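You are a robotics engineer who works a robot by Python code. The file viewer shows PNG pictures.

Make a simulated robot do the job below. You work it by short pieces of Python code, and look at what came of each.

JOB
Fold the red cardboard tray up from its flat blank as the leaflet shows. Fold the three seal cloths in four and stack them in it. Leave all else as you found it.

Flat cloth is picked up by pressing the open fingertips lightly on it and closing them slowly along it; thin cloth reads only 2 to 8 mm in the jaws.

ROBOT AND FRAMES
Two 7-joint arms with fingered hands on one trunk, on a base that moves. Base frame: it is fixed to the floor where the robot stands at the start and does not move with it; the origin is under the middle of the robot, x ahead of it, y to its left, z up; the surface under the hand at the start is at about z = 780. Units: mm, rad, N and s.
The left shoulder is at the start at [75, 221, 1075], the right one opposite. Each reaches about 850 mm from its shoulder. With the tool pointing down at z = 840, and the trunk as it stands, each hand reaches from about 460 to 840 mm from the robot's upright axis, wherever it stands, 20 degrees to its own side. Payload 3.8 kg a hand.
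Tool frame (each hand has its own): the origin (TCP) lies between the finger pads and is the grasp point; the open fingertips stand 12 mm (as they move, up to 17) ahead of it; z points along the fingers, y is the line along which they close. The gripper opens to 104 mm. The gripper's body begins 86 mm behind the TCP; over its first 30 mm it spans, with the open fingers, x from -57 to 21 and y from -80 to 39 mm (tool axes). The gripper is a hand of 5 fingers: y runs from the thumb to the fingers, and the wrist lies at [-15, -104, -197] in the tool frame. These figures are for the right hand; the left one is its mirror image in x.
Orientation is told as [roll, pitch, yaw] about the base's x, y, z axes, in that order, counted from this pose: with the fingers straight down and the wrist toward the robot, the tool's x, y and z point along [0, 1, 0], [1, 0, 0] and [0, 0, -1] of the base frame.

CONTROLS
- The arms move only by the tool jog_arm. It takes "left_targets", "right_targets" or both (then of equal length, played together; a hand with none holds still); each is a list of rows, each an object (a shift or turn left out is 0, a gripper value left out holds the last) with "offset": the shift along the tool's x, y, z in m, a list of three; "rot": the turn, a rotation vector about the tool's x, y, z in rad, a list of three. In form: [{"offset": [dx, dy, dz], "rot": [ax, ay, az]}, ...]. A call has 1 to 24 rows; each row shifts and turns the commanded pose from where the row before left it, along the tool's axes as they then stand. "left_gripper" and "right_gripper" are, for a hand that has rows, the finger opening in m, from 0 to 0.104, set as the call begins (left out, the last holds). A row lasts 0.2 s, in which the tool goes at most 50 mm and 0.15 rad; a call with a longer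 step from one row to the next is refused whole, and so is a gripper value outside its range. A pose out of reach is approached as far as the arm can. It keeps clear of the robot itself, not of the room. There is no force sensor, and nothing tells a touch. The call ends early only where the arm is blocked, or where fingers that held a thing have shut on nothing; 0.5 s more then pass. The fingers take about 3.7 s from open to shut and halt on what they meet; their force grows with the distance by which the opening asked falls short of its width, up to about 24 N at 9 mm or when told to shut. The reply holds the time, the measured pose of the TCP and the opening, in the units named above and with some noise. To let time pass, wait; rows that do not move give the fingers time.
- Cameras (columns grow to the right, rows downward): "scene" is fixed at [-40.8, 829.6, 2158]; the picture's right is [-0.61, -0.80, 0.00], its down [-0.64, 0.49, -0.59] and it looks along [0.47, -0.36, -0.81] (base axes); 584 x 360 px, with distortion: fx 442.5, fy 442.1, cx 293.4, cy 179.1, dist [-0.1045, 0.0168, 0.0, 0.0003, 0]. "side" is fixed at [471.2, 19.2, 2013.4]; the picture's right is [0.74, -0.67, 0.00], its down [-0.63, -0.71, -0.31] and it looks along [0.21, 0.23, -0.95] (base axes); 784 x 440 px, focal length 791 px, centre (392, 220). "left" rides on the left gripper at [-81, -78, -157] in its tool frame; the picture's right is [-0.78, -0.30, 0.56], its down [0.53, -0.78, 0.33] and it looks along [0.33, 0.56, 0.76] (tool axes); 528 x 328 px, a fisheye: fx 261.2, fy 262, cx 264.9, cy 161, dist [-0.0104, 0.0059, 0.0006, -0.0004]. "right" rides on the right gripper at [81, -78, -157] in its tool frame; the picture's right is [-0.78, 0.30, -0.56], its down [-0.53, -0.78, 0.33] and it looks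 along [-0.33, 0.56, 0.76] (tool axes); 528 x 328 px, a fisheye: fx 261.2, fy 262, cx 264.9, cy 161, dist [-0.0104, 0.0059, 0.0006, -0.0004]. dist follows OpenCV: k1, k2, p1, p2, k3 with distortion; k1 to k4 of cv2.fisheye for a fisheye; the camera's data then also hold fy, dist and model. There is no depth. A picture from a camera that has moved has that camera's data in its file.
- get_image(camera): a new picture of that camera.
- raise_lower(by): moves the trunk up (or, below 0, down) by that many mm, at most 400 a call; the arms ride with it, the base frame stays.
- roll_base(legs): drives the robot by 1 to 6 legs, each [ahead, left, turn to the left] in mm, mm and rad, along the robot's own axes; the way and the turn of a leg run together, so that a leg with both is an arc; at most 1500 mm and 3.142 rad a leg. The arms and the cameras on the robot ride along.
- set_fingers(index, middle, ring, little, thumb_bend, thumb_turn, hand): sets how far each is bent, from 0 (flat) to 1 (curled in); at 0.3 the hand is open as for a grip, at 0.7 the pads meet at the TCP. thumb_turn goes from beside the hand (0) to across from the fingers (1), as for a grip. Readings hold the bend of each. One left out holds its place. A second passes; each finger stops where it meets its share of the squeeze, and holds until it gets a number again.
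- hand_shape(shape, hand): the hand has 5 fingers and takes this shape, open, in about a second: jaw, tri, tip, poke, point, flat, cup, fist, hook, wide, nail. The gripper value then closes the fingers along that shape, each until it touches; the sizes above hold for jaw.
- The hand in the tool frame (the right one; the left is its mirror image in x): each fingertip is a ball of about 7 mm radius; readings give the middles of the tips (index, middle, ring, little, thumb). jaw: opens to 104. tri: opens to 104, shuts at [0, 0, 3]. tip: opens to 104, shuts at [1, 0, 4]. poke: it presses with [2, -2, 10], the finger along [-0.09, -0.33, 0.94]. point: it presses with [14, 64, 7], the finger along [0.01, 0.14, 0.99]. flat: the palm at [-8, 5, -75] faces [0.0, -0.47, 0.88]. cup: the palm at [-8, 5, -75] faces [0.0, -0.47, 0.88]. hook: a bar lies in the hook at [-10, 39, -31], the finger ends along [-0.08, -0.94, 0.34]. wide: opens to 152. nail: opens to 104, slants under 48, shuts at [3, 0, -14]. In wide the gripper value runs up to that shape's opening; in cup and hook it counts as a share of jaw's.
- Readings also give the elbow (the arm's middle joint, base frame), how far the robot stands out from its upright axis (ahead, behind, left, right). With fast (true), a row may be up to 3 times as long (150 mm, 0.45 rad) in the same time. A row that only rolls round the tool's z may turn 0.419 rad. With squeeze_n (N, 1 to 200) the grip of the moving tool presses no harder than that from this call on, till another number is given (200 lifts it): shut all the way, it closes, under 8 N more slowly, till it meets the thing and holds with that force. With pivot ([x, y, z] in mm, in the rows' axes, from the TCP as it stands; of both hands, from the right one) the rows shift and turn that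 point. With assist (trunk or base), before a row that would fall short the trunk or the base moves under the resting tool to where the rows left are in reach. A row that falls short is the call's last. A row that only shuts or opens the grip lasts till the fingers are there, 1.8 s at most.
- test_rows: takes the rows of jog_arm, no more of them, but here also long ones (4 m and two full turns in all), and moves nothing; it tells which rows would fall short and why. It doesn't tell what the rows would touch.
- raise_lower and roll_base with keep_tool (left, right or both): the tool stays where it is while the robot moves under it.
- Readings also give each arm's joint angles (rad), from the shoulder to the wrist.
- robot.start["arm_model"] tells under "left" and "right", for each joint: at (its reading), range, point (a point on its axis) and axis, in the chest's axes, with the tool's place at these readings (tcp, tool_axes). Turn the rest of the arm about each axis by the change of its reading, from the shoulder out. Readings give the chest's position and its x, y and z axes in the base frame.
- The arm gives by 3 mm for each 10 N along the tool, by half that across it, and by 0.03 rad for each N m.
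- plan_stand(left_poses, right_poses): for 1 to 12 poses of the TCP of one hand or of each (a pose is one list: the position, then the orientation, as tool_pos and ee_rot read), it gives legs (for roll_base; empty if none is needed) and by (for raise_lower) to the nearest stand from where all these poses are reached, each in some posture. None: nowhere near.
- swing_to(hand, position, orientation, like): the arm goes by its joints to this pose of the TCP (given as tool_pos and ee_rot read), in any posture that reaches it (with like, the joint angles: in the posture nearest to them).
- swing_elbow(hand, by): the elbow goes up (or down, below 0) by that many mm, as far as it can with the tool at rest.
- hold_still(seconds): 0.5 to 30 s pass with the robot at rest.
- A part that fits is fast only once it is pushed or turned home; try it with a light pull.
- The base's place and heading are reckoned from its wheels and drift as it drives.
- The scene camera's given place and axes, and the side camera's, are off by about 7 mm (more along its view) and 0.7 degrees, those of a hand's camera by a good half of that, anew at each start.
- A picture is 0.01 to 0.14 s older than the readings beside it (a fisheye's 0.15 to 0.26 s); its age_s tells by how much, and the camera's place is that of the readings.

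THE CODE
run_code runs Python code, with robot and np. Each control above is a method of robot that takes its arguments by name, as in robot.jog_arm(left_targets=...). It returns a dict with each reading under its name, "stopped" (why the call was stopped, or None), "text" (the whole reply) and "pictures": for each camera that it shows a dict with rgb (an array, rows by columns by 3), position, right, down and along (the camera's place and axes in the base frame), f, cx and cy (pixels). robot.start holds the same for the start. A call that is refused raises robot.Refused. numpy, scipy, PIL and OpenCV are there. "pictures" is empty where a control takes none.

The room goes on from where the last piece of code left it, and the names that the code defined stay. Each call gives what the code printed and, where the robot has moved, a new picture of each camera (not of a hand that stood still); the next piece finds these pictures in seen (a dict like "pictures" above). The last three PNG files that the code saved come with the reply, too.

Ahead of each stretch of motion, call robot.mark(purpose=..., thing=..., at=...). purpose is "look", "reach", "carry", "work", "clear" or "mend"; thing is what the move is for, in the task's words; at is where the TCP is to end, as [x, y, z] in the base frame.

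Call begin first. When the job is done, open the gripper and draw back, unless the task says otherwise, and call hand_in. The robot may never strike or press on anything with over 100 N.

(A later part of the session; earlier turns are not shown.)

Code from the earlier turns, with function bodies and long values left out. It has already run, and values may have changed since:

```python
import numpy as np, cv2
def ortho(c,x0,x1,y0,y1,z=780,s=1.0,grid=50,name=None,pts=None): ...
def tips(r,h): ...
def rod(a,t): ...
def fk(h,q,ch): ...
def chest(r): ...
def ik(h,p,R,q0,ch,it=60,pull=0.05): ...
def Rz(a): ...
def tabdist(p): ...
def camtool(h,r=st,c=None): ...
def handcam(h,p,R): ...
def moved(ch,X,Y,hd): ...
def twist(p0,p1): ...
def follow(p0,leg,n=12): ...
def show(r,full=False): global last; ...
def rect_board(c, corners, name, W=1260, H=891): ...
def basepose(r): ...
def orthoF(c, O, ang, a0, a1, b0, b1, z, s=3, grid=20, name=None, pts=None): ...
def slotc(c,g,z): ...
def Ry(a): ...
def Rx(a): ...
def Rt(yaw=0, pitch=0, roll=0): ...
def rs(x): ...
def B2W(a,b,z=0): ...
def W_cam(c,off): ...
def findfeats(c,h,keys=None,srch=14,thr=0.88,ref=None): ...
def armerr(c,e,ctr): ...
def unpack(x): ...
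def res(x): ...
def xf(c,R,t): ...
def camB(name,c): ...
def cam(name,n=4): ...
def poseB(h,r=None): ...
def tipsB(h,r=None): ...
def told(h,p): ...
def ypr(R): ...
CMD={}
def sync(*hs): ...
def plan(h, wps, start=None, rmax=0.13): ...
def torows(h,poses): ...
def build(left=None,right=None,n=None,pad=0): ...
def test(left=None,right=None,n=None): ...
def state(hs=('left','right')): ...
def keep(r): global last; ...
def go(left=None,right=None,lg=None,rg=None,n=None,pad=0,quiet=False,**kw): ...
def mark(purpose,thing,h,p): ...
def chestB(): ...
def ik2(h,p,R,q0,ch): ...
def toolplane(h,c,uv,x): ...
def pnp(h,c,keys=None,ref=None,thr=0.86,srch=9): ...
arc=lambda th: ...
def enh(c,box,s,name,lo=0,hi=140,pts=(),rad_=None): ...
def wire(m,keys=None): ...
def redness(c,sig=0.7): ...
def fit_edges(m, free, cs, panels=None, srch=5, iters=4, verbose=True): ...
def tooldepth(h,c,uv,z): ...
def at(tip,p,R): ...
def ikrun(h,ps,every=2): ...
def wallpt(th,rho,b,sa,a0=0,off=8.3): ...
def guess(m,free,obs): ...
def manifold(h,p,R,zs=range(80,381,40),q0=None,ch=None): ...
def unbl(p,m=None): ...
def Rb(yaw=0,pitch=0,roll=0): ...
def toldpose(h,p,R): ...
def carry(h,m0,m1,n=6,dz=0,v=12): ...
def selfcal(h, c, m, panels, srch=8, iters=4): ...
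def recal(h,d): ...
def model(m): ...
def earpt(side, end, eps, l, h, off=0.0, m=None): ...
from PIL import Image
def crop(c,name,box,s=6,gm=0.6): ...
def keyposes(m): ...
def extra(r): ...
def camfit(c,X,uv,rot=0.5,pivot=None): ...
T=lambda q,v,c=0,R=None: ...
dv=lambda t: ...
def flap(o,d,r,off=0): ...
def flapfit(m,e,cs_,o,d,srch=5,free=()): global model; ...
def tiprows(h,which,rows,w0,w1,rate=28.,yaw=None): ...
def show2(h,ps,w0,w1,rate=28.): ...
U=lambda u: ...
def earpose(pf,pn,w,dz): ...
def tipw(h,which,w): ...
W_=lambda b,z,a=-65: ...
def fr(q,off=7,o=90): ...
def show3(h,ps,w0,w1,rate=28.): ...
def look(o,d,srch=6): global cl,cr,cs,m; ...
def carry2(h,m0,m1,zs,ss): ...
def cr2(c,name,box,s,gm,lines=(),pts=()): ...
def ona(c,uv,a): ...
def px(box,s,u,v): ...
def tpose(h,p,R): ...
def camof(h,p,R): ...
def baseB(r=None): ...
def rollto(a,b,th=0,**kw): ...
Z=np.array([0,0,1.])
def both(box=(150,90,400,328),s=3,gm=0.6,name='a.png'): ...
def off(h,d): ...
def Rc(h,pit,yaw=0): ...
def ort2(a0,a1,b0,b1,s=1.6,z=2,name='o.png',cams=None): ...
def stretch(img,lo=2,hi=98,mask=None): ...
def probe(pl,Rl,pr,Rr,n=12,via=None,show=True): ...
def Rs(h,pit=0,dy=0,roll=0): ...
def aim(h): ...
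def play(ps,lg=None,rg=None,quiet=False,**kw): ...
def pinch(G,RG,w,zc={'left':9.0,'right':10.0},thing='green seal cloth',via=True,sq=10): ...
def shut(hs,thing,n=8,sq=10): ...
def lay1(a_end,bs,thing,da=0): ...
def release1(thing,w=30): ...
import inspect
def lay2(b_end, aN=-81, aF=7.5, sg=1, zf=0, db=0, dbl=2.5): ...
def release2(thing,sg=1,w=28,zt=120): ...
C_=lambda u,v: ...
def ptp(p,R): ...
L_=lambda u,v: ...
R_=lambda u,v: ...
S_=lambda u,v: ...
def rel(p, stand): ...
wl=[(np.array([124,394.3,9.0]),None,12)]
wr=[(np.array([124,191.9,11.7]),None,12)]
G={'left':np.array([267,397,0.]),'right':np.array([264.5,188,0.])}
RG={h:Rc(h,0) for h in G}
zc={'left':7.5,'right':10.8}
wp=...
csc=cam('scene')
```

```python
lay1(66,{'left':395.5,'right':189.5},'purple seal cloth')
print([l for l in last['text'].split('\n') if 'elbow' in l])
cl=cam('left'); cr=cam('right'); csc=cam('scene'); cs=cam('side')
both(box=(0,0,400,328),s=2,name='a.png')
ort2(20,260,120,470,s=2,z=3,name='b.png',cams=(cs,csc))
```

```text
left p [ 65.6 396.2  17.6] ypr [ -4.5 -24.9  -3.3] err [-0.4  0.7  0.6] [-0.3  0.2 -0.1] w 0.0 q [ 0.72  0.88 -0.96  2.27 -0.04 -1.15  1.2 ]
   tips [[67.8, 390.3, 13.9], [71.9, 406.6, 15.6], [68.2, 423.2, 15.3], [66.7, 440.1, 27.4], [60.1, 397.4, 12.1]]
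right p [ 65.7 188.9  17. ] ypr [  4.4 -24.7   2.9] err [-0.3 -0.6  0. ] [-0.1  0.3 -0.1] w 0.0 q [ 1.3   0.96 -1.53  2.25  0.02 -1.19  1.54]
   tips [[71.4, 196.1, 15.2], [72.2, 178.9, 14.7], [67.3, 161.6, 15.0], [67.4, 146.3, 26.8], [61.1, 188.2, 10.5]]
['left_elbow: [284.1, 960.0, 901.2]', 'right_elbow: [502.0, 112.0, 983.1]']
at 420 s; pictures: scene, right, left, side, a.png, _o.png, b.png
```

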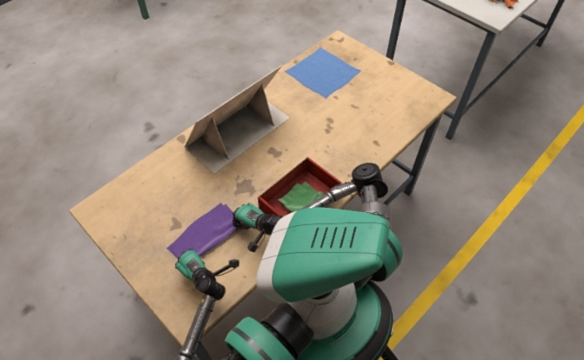

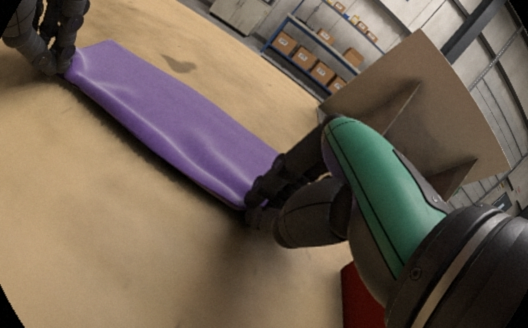

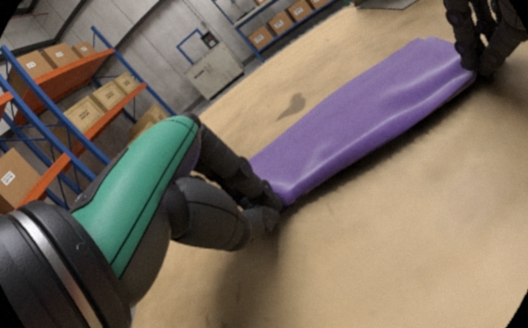

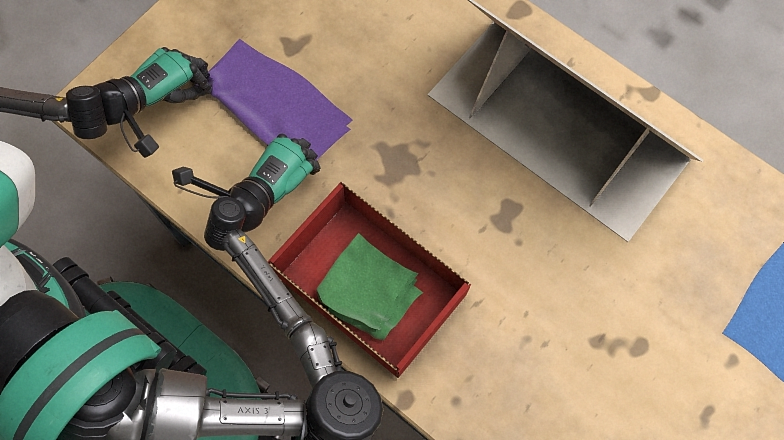

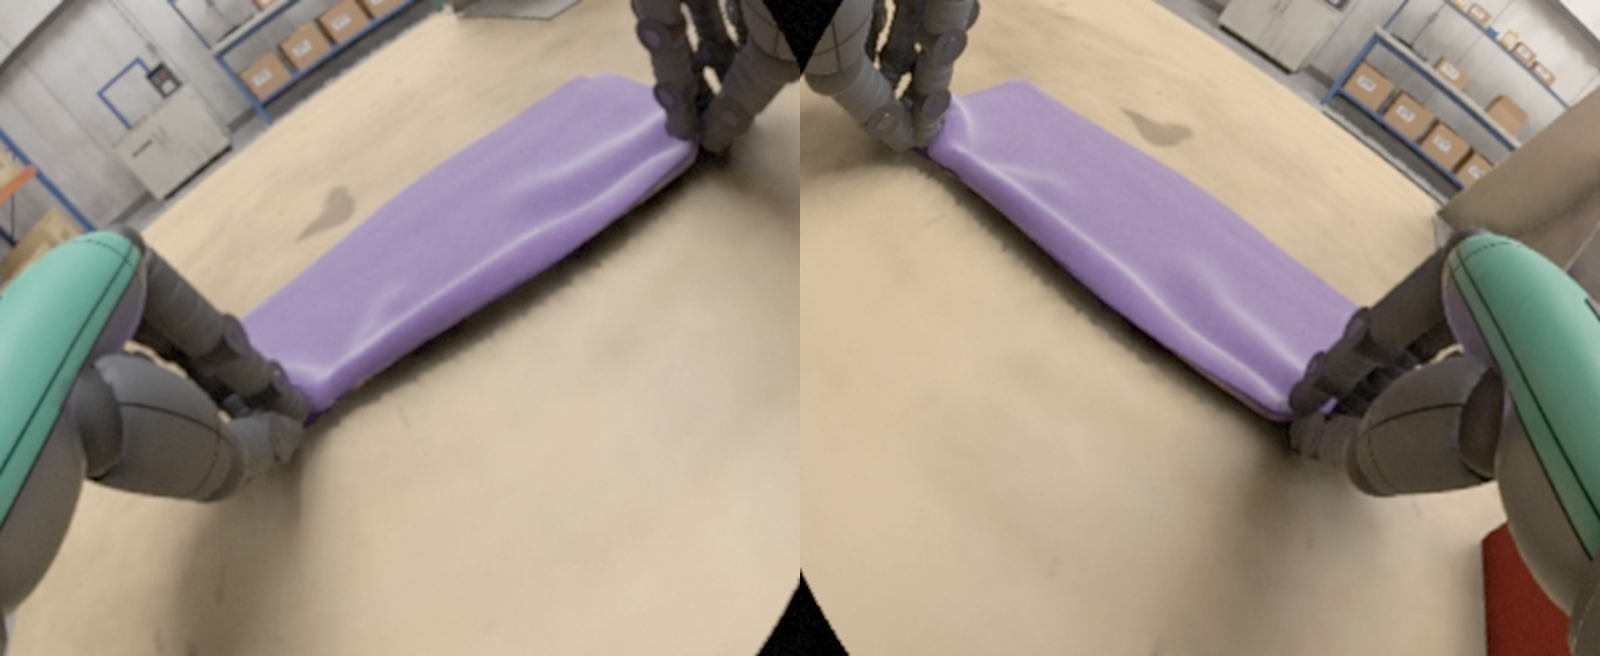

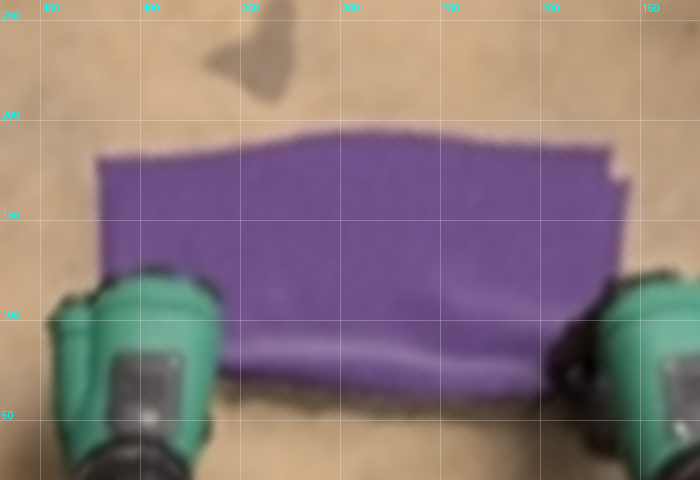

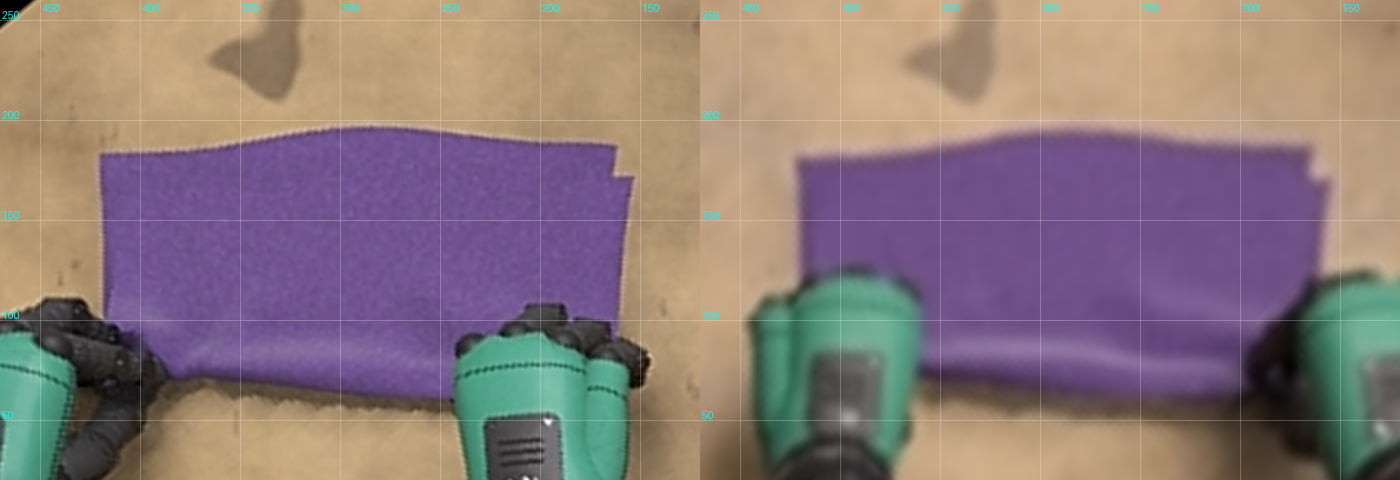

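```python
release1('purple seal cloth')
print([l for l in last['text'].split('\n') if 'elbow' in l])
cl=cam('left',8); cr=cam('right',8); csc=cam('scene'); cs=cam('side',8)
both(box=(0,0,400,328),s=2,name='a.png')
ort2(20,240,130,450,s=2.4,z=3,name='/tmp/b1.png',cams=(cl,cr)); ort2(20,240,130,450,s=2.4,z=3,name='/tmp/b2.png',cams=(cs,csc))
def vstack(fs,name):
    ims=[Image.open(f).convert('RGB') for f in fs]; im=Image.new('RGB',(max(i.width for i in ims),sum(i.height for i in ims))); y=0
    for i in ims: im.paste(i,(0,y)); y+=i.height
    im.save(name)
vstack(['/tmp/b1.png','/tmp/b2.png'],'b.png')
both(box=(0,0,400,328),s=2,name='a.png')
```

```text
left p [ 89.9 402.3  97.4] ypr [-39.6  -0.2  -3.1] err [-1.1  0.8  0.4] [-0.2 -0.1 -0.1] w 29.9 q [ 1.21  0.82 -0.87  1.91  1.19 -1.27  0.21]
   tips [[102.8, 383.6, 94.3], [113.9, 397.0, 93.2], [123.8, 409.2, 94.7], [135.2, 420.1, 107.5], [71.7, 416.7, 94.5]]
right p [ 89.9 182.9  97.4] ypr [39.6 -0.1  2.9] err [-1.1 -0.6  0.4] [ 0.  -0.1  0.1] w 30.6 q [ 1.68  0.94 -1.42  1.89  1.38 -1.01  0.31]
   tips [[102.7, 202.7, 94.0], [114.0, 189.1, 92.8], [125.9, 176.5, 96.3], [136.6, 165.8, 107.0], [71.9, 169.1, 94.8]]
['left_elbow: [362.1, 964.9, 970.1]', 'right_elbow: [528.0, 121.9, 1054.1]']
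at 423 s; pictures: scene, right, left, side, b2.png, b.png, a.png
```

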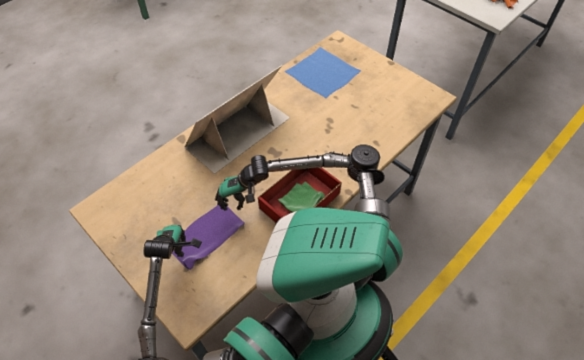

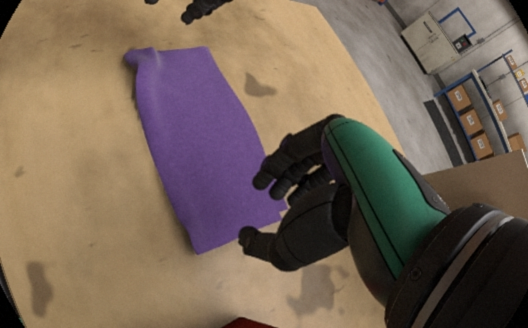

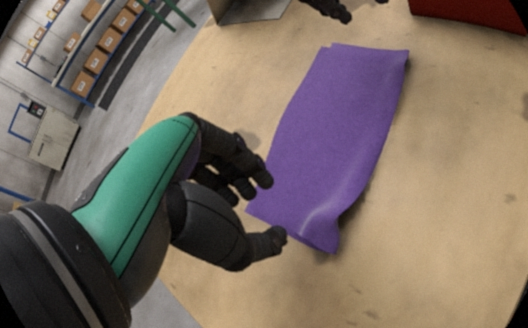

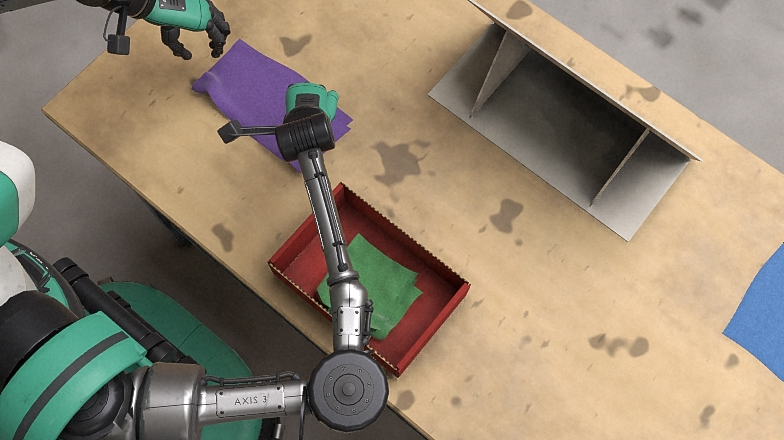

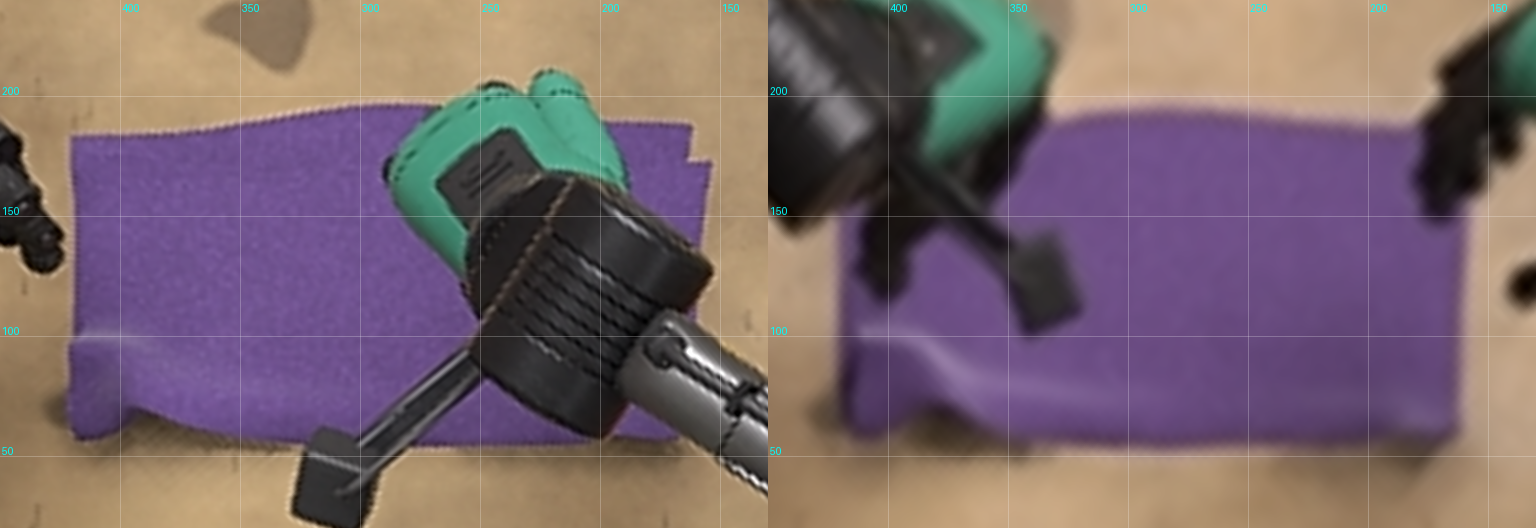

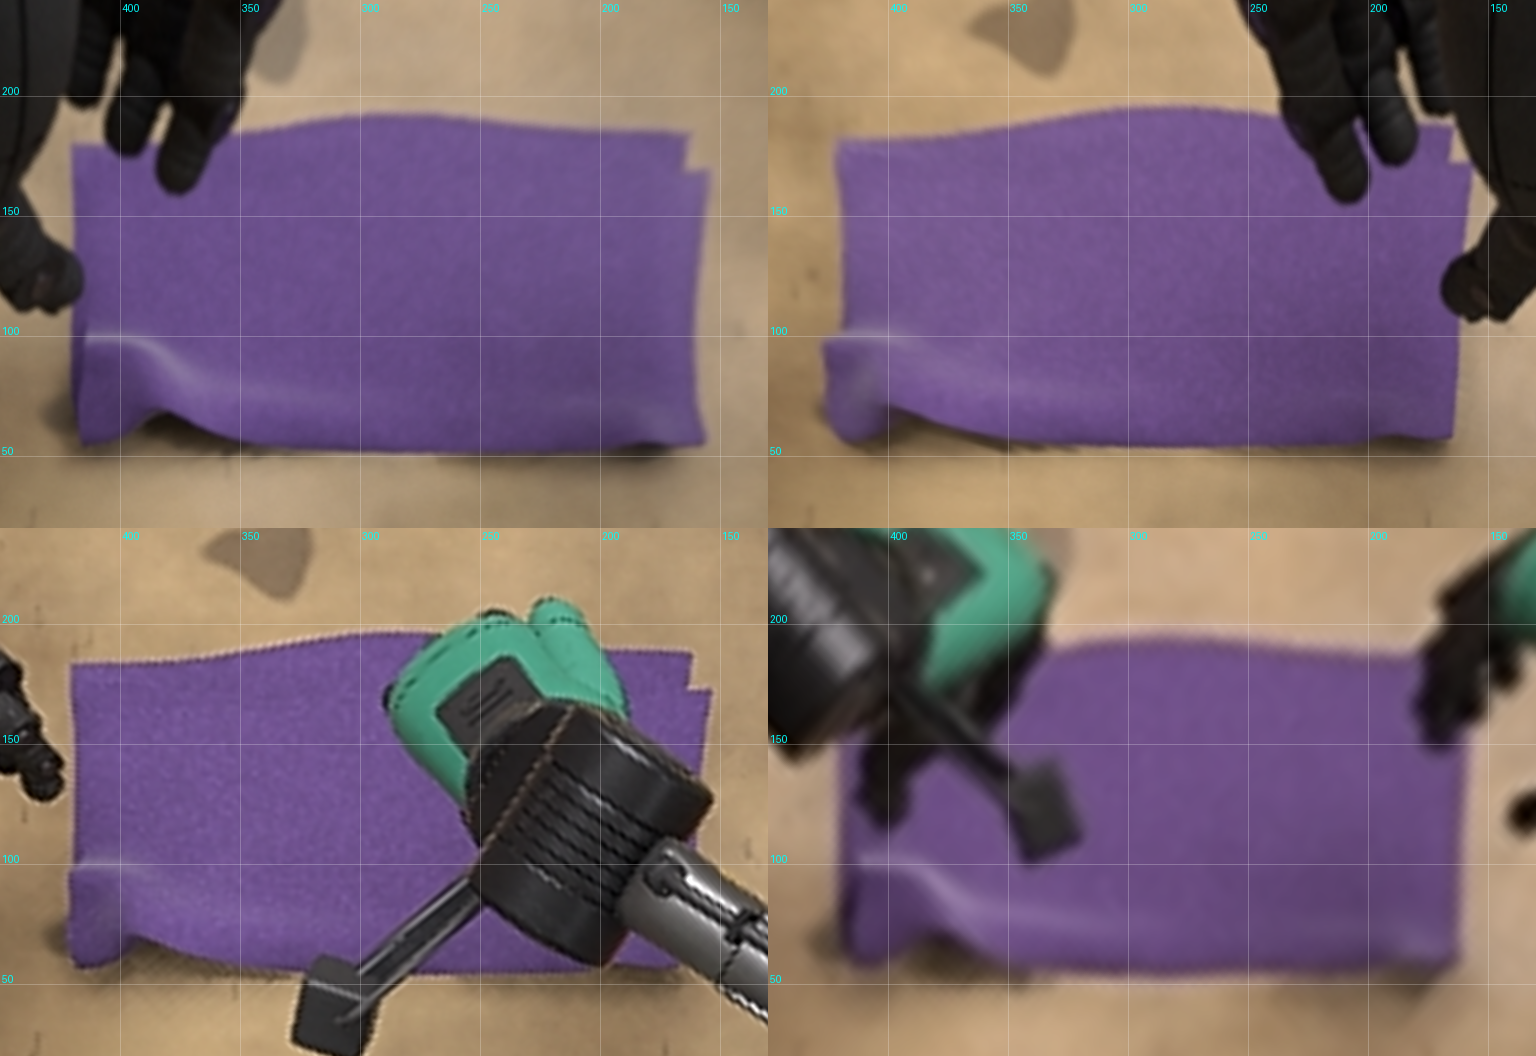

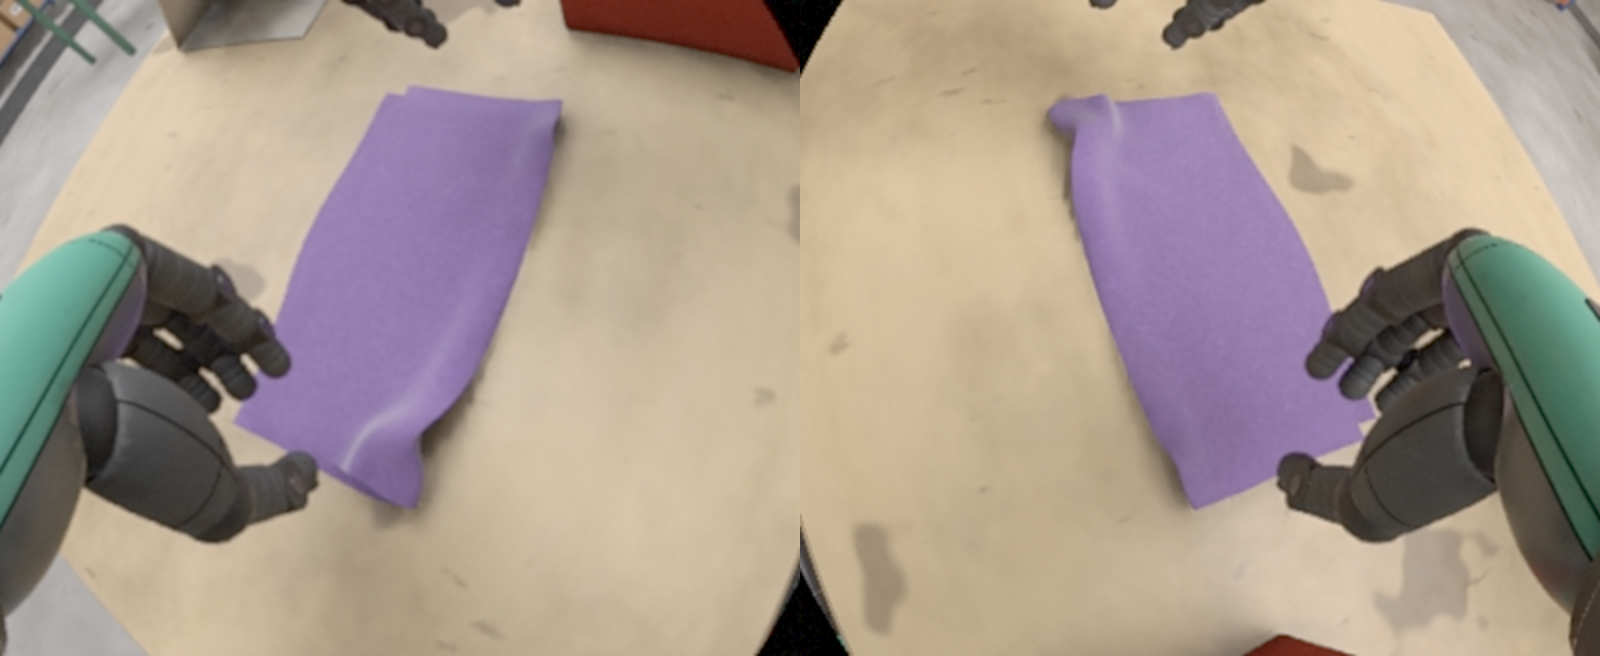

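```python
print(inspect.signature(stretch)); 
def enh2(c,a0,a1,b0,b1,name,s=3.5,z=3,k=6,sig=1.2):
    ortho(c,a0,a1,b0,b1,z=z,s=s,name=name); im=np.asarray(Image.open(name).convert('RGB'),np.float32)
    g=im.mean(2); g=cv2.GaussianBlur(g,(0,0),sig*s/2); m=cv2.medianBlur(np.clip(g,0,255).astype(np.uint8),int(s*20)|1).astype(np.float32)
    o=np.clip(128+k*2*(g-m),0,255).astype(np.uint8); Image.fromarray(o).save(name)
cl=cam('left',16); cr=cam('right',16)
enh2(cl,40,220,140,440,'/tmp/e1.png'); enh2(cr,40,220,140,440,'/tmp/e2.png'); vstack(['/tmp/e1.png','/tmp/e2.png'],'a.png')
ims=[cr2(cl,None,(235,180,365,270),7,0.8),cr2(cr,None,(105,25,235,115),7,0.8)]
im=Image.new('RGB',(1820,630)); im.paste(ims[0],(0,0)); im.paste(ims[1],(910,0)); im.save('b.png')
```

```text
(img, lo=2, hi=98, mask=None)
at 423 s; pictures: e2.png, a.png, b.png
```

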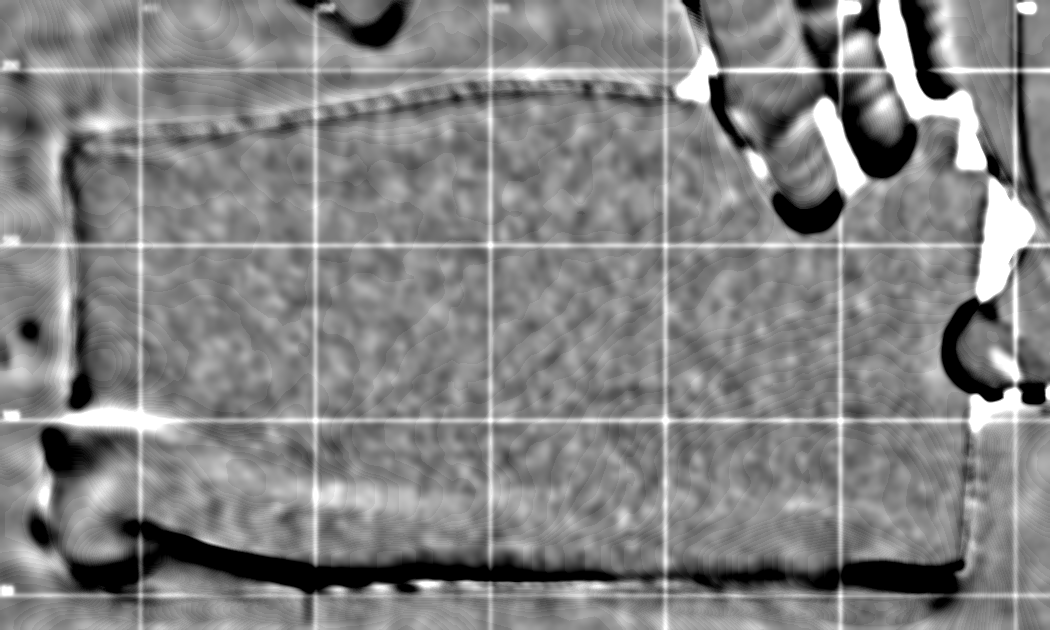

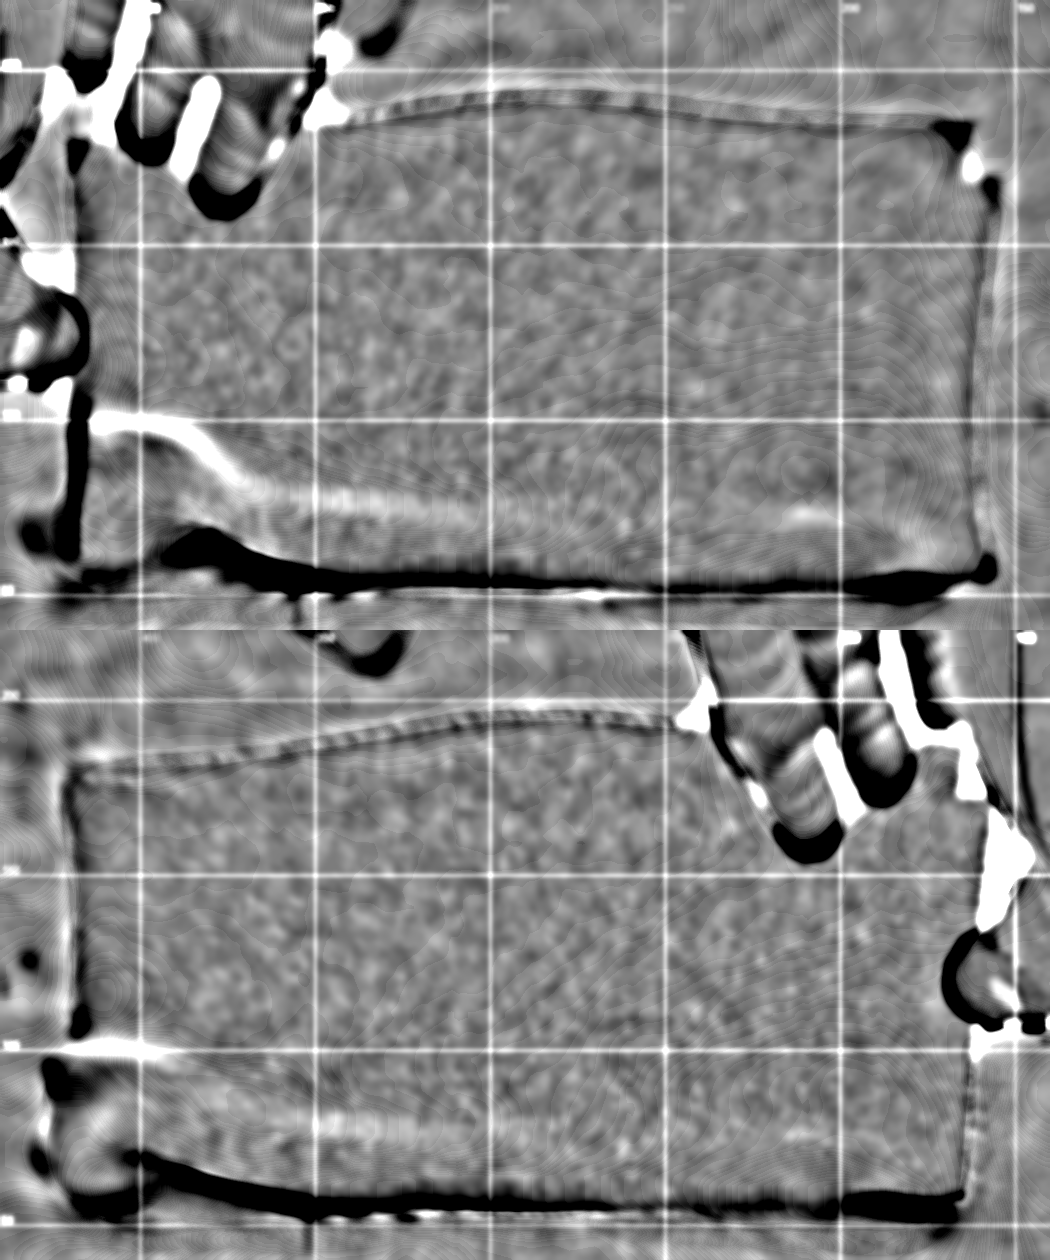

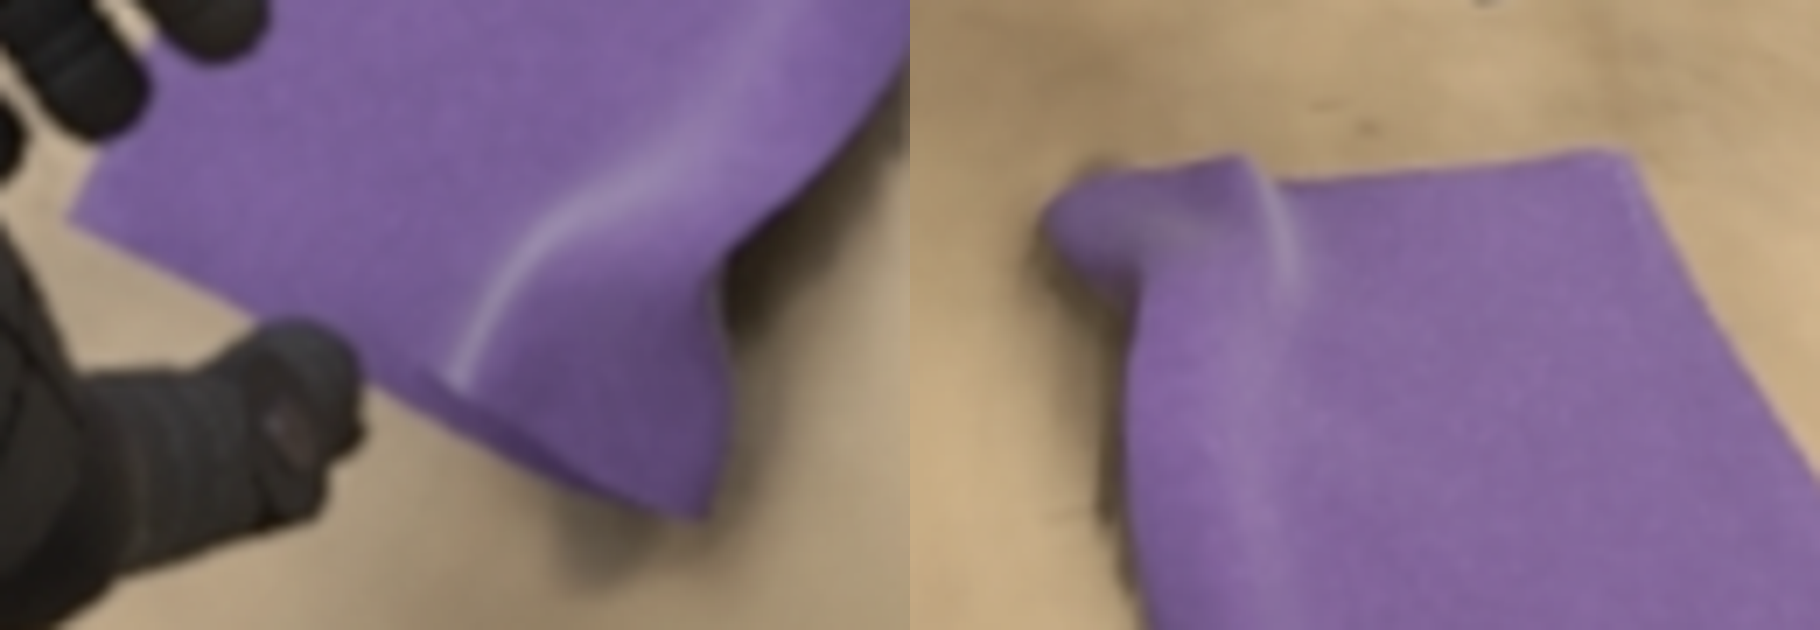

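```python
def reach2(aN,aF,b,thing,zc={'left':8.5,'right':10.3},w=30,dry=False):
    RL_,RR_=Rt(-89,0,0),Rt(91,0,0)
    GL=np.array([aF,b+1.5,0.]); GR=np.array([aN,b-1,0.])
    wl=[(GL+[4,72,78],RL_,18,20),(GL+[0.5,6,42],RL_,16,10),(GL+21*Z,RL_,9),(GL+zc['left']*Z,RL_,4)]
    wr=[(GR+[-5,-72,78],RR_,18,20),(GR+[-0.5,-6,42],RR_,16,10),(GR+22*Z,RR_,9),(GR+zc['right']*Z,RR_,4)]
    if dry:
        ps=build(left=wl,right=wr)
        for l,r_ in zip(ps['left'],ps['right']): print(np.round(l[0]),round(ypr(l[1])[0]),np.round(r_[0]),round(ypr(r_[1])[0]))
        return test(left=wl,right=wr)
    mark('reach',thing,h='right',p=wr[-1][0]); return go(left=wl,right=wr,lg=w,rg=w,pad=1)
reach2(62.5,151.5,287,'purple seal cloth',dry=True)
```

```text
[101. 395.  94.] -47 [ 86. 188.  94.] 47
[110. 389.  91.] -54 [ 81. 192.  92.] 54
[120. 383.  88.] -62 [ 77. 197.  89.] 62
[130. 377.  86.] -69 [ 72. 201.  86.] 69
[139. 371.  83.] -76 [ 67. 206.  83.] 76
[148. 364.  79.] -84 [ 63. 211.  80.] 84
[153. 355.  75.] -89 [ 60. 219.  76.] 91
[155. 342.  68.] -89 [ 59. 228.  70.] 91
[154. 328.  60.] -89 [ 59. 242.  63.] 91
[153. 314.  53.] -89 [ 60. 256.  55.] 91
[152. 301.  45.] -89 [ 61. 270.  47.] 91
[152. 294.  37.] -89 [ 62. 280.  39.] 91
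[152. 291.  28.] -89 [ 62. 283.  31.] 91
[152. 288.  20.] -89 [ 62. 286.  22.] 91
[152. 288.  16.] -89 [ 62. 286.  18.] 91
[152. 288.  12.] -89 [ 62. 286.  14.] 91
[152. 288.   8.] -89 [ 62. 286.  10.] 91
17 rows: every row is in reach
left fingertips at the last pose, as now bent (base frame): [[776.0, 588.0, 785.0], [792.0, 591.0, 785.0], [808.0, 595.0, 788.0], [823.0, 596.0, 801.0], [773.0, 633.0, 785.0]]
right fingertips at the last pose, as now bent (base frame): [[687.0, 617.0, 789.0], [704.0, 621.0, 789.0], [720.0, 625.0, 793.0], [734.0, 630.0, 805.0], [702.0, 574.0, 790.0]]
at 423 s; pictures: scene, side
```

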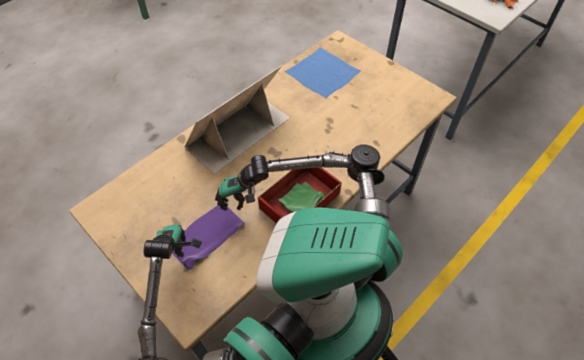

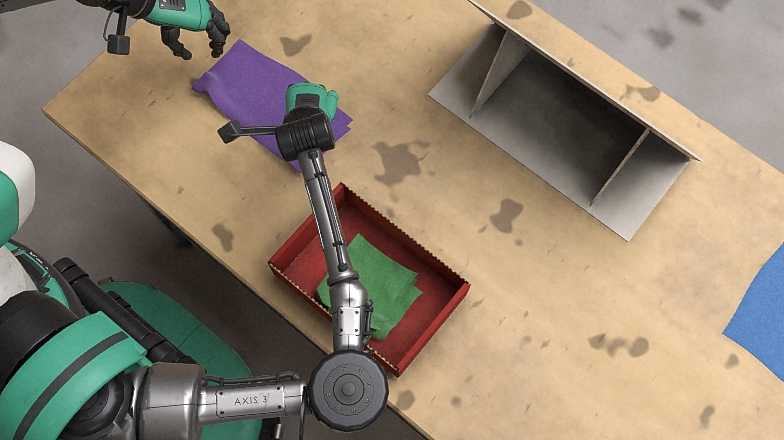

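```python
reach2(62.5,151.5,287,'purple seal cloth')
cl=cam('left',8); cr=cam('right',8); cs=cam('side')
both(box=(100,60,528,328),s=2,name='a.png')
ort2(20,240,130,450,s=2.4,z=3,name='b.png',cams=(cl,cr))
```

```text
left p [151.2 289.2  11.2] ypr [-89.   -0.2   0.1] err [-0.3  0.7  2.7] [-0.2 -0.1  0. ] w 30.3 q [ 1.34  0.26 -1.    1.05  1.49 -1.32 -0.97]
   tips [[145.6, 267.3, 7.7], [162.8, 268.3, 8.4], [178.6, 268.0, 10.0], [193.5, 266.4, 23.6], [150.5, 312.4, 8.3]]
right p [ 61.7 285.6  12.6] ypr [90.8 -0.2  0.2] err [-0.8 -0.4  2.3] [ 0.2  0.2 -0.2] w 30.9 q [ 1.5   0.58 -1.41  1.54  1.75 -1.05 -0.75]
   tips [[54.5, 307.9, 9.0], [72.1, 308.2, 8.6], [89.2, 309.7, 12.8], [103.8, 311.2, 24.3], [61.3, 262.9, 10.0]]
at 428 s; pictures: scene, right, left, side, a.png, _o.png, b.png
```

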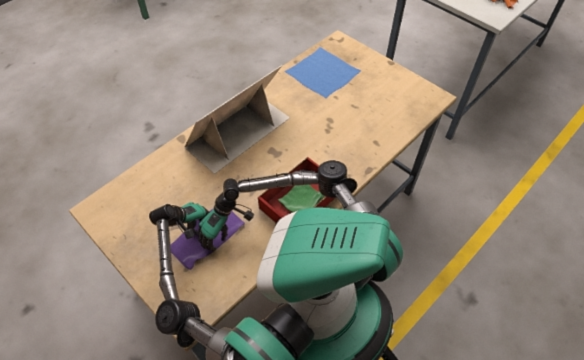

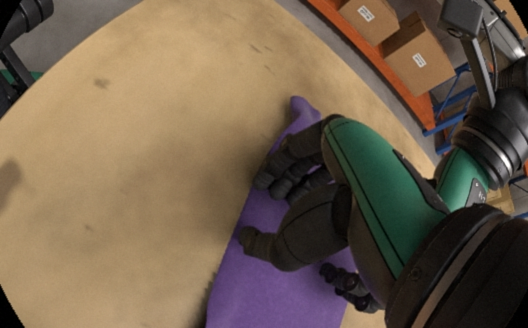

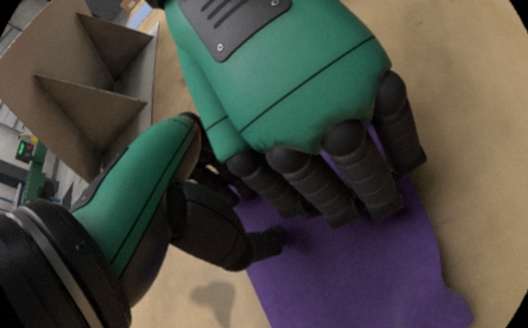

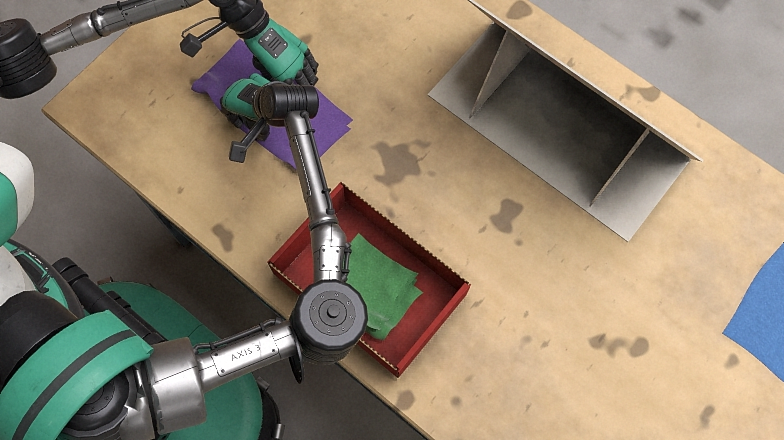

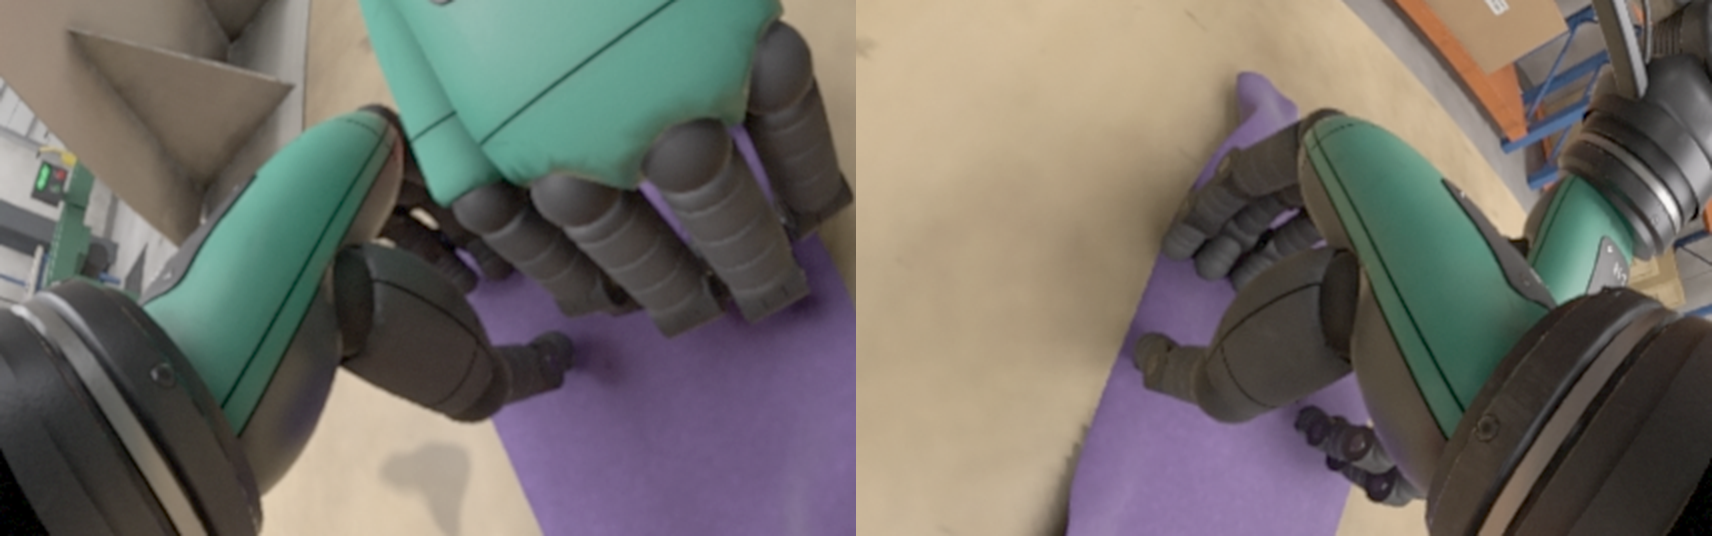

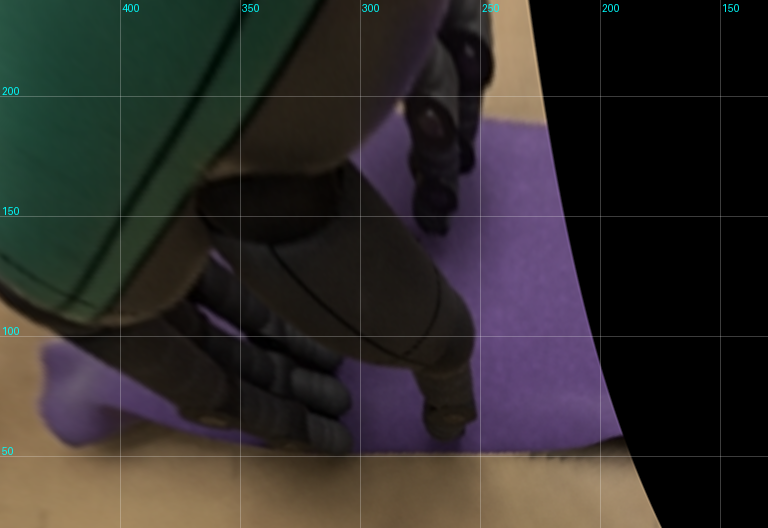

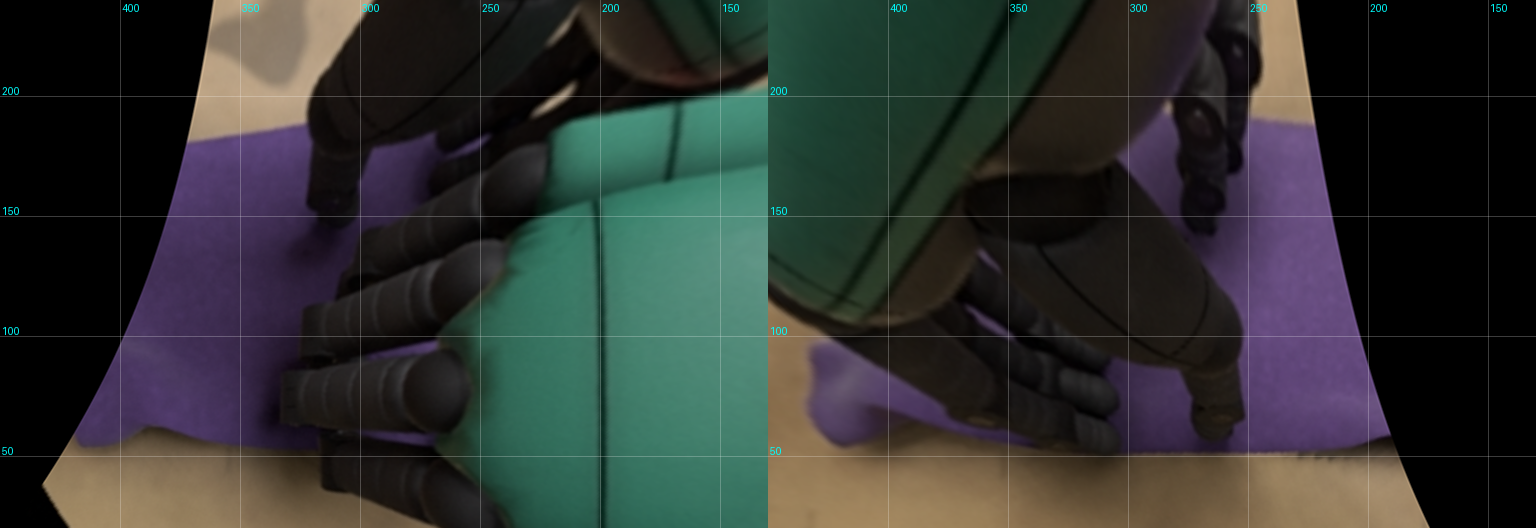

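```python
shut(['left','right'],'purple seal cloth')
pL=CMD['left'][0].copy(); pR=CMD['right'][0].copy()
wl=[(pL*[1,1,0]+[0,0,27],None,6),(pL*[1,1,0]+[-0.5,0,95],None,12)]
wr=[(pR*[1,1,0]+[0,0,28.5],None,6),(pR*[1,1,0]+[0.5,0,96],None,12)]
mark('carry','purple seal cloth',h='right',p=wr[-1][0])
go(left=wl,right=wr,pad=1)
cl=cam('left'); cr=cam('right'); cs=cam('side'); csc=cam('scene')
both(box=(100,60,528,328),s=2,name='a.png')
crop(cs,'b.png',(170,0,380,190),s=5,gm=0.8)
crop(csc,'c.png',(150,170,270,290),s=7,gm=0.8)
```

```text
left p [150.4 289.1  12.3] ypr [-89.    0.    0.1] err [-1.1  0.6  3.8] [ 0.  -0.1 -0. ] w 0.0 q [ 1.34  0.26 -1.    1.05  1.49 -1.32 -0.97]
   tips [[145.0, 283.6, 7.4], [161.3, 285.5, 8.1], [178.5, 289.7, 11.6], [193.7, 287.5, 24.4], [149.3, 297.1, 9.3]]
right p [ 62.5 286.1  14.2] ypr [90.8 -0.3 -0.2] err [0.  0.1 3.9] [ 0.3 -0.2 -0.2] w 0.0 q [ 1.51  0.58 -1.41  1.54  1.75 -1.05 -0.75]
   tips [[56.2, 287.7, 9.8], [73.9, 291.4, 8.4], [90.5, 287.7, 13.3], [105.6, 289.1, 26.7], [63.6, 274.9, 11.7]]
left p [150.9 290.4  95.2] ypr [-89.    0.2   0. ] err [-0.1  1.9  0.2] [ 0.2  0.  -0. ] w 0.0 q [ 1.46  0.26 -0.95  1.11  1.51 -1.44 -0.86]
   tips [[145.5, 284.9, 90.3], [161.9, 286.8, 91.0], [179.0, 291.1, 94.4], [194.2, 288.8, 107.2], [150.6, 298.7, 92.7]]
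right p [ 63.2 285.5  96. ] ypr [91.  -0.2  0.2] err [ 0.2 -0.5  0. ] [ 0.2  0.2 -0. ] w 0.0 q [ 1.65  0.59 -1.37  1.57  1.84 -1.16 -0.68]
   tips [[56.9, 287.0, 91.7], [74.3, 290.7, 92.4], [91.4, 285.8, 95.1], [106.4, 288.6, 108.2], [63.7, 275.0, 92.9]]
at 434 s; pictures: scene, right, left, side, a.png, b.png, c.png
```

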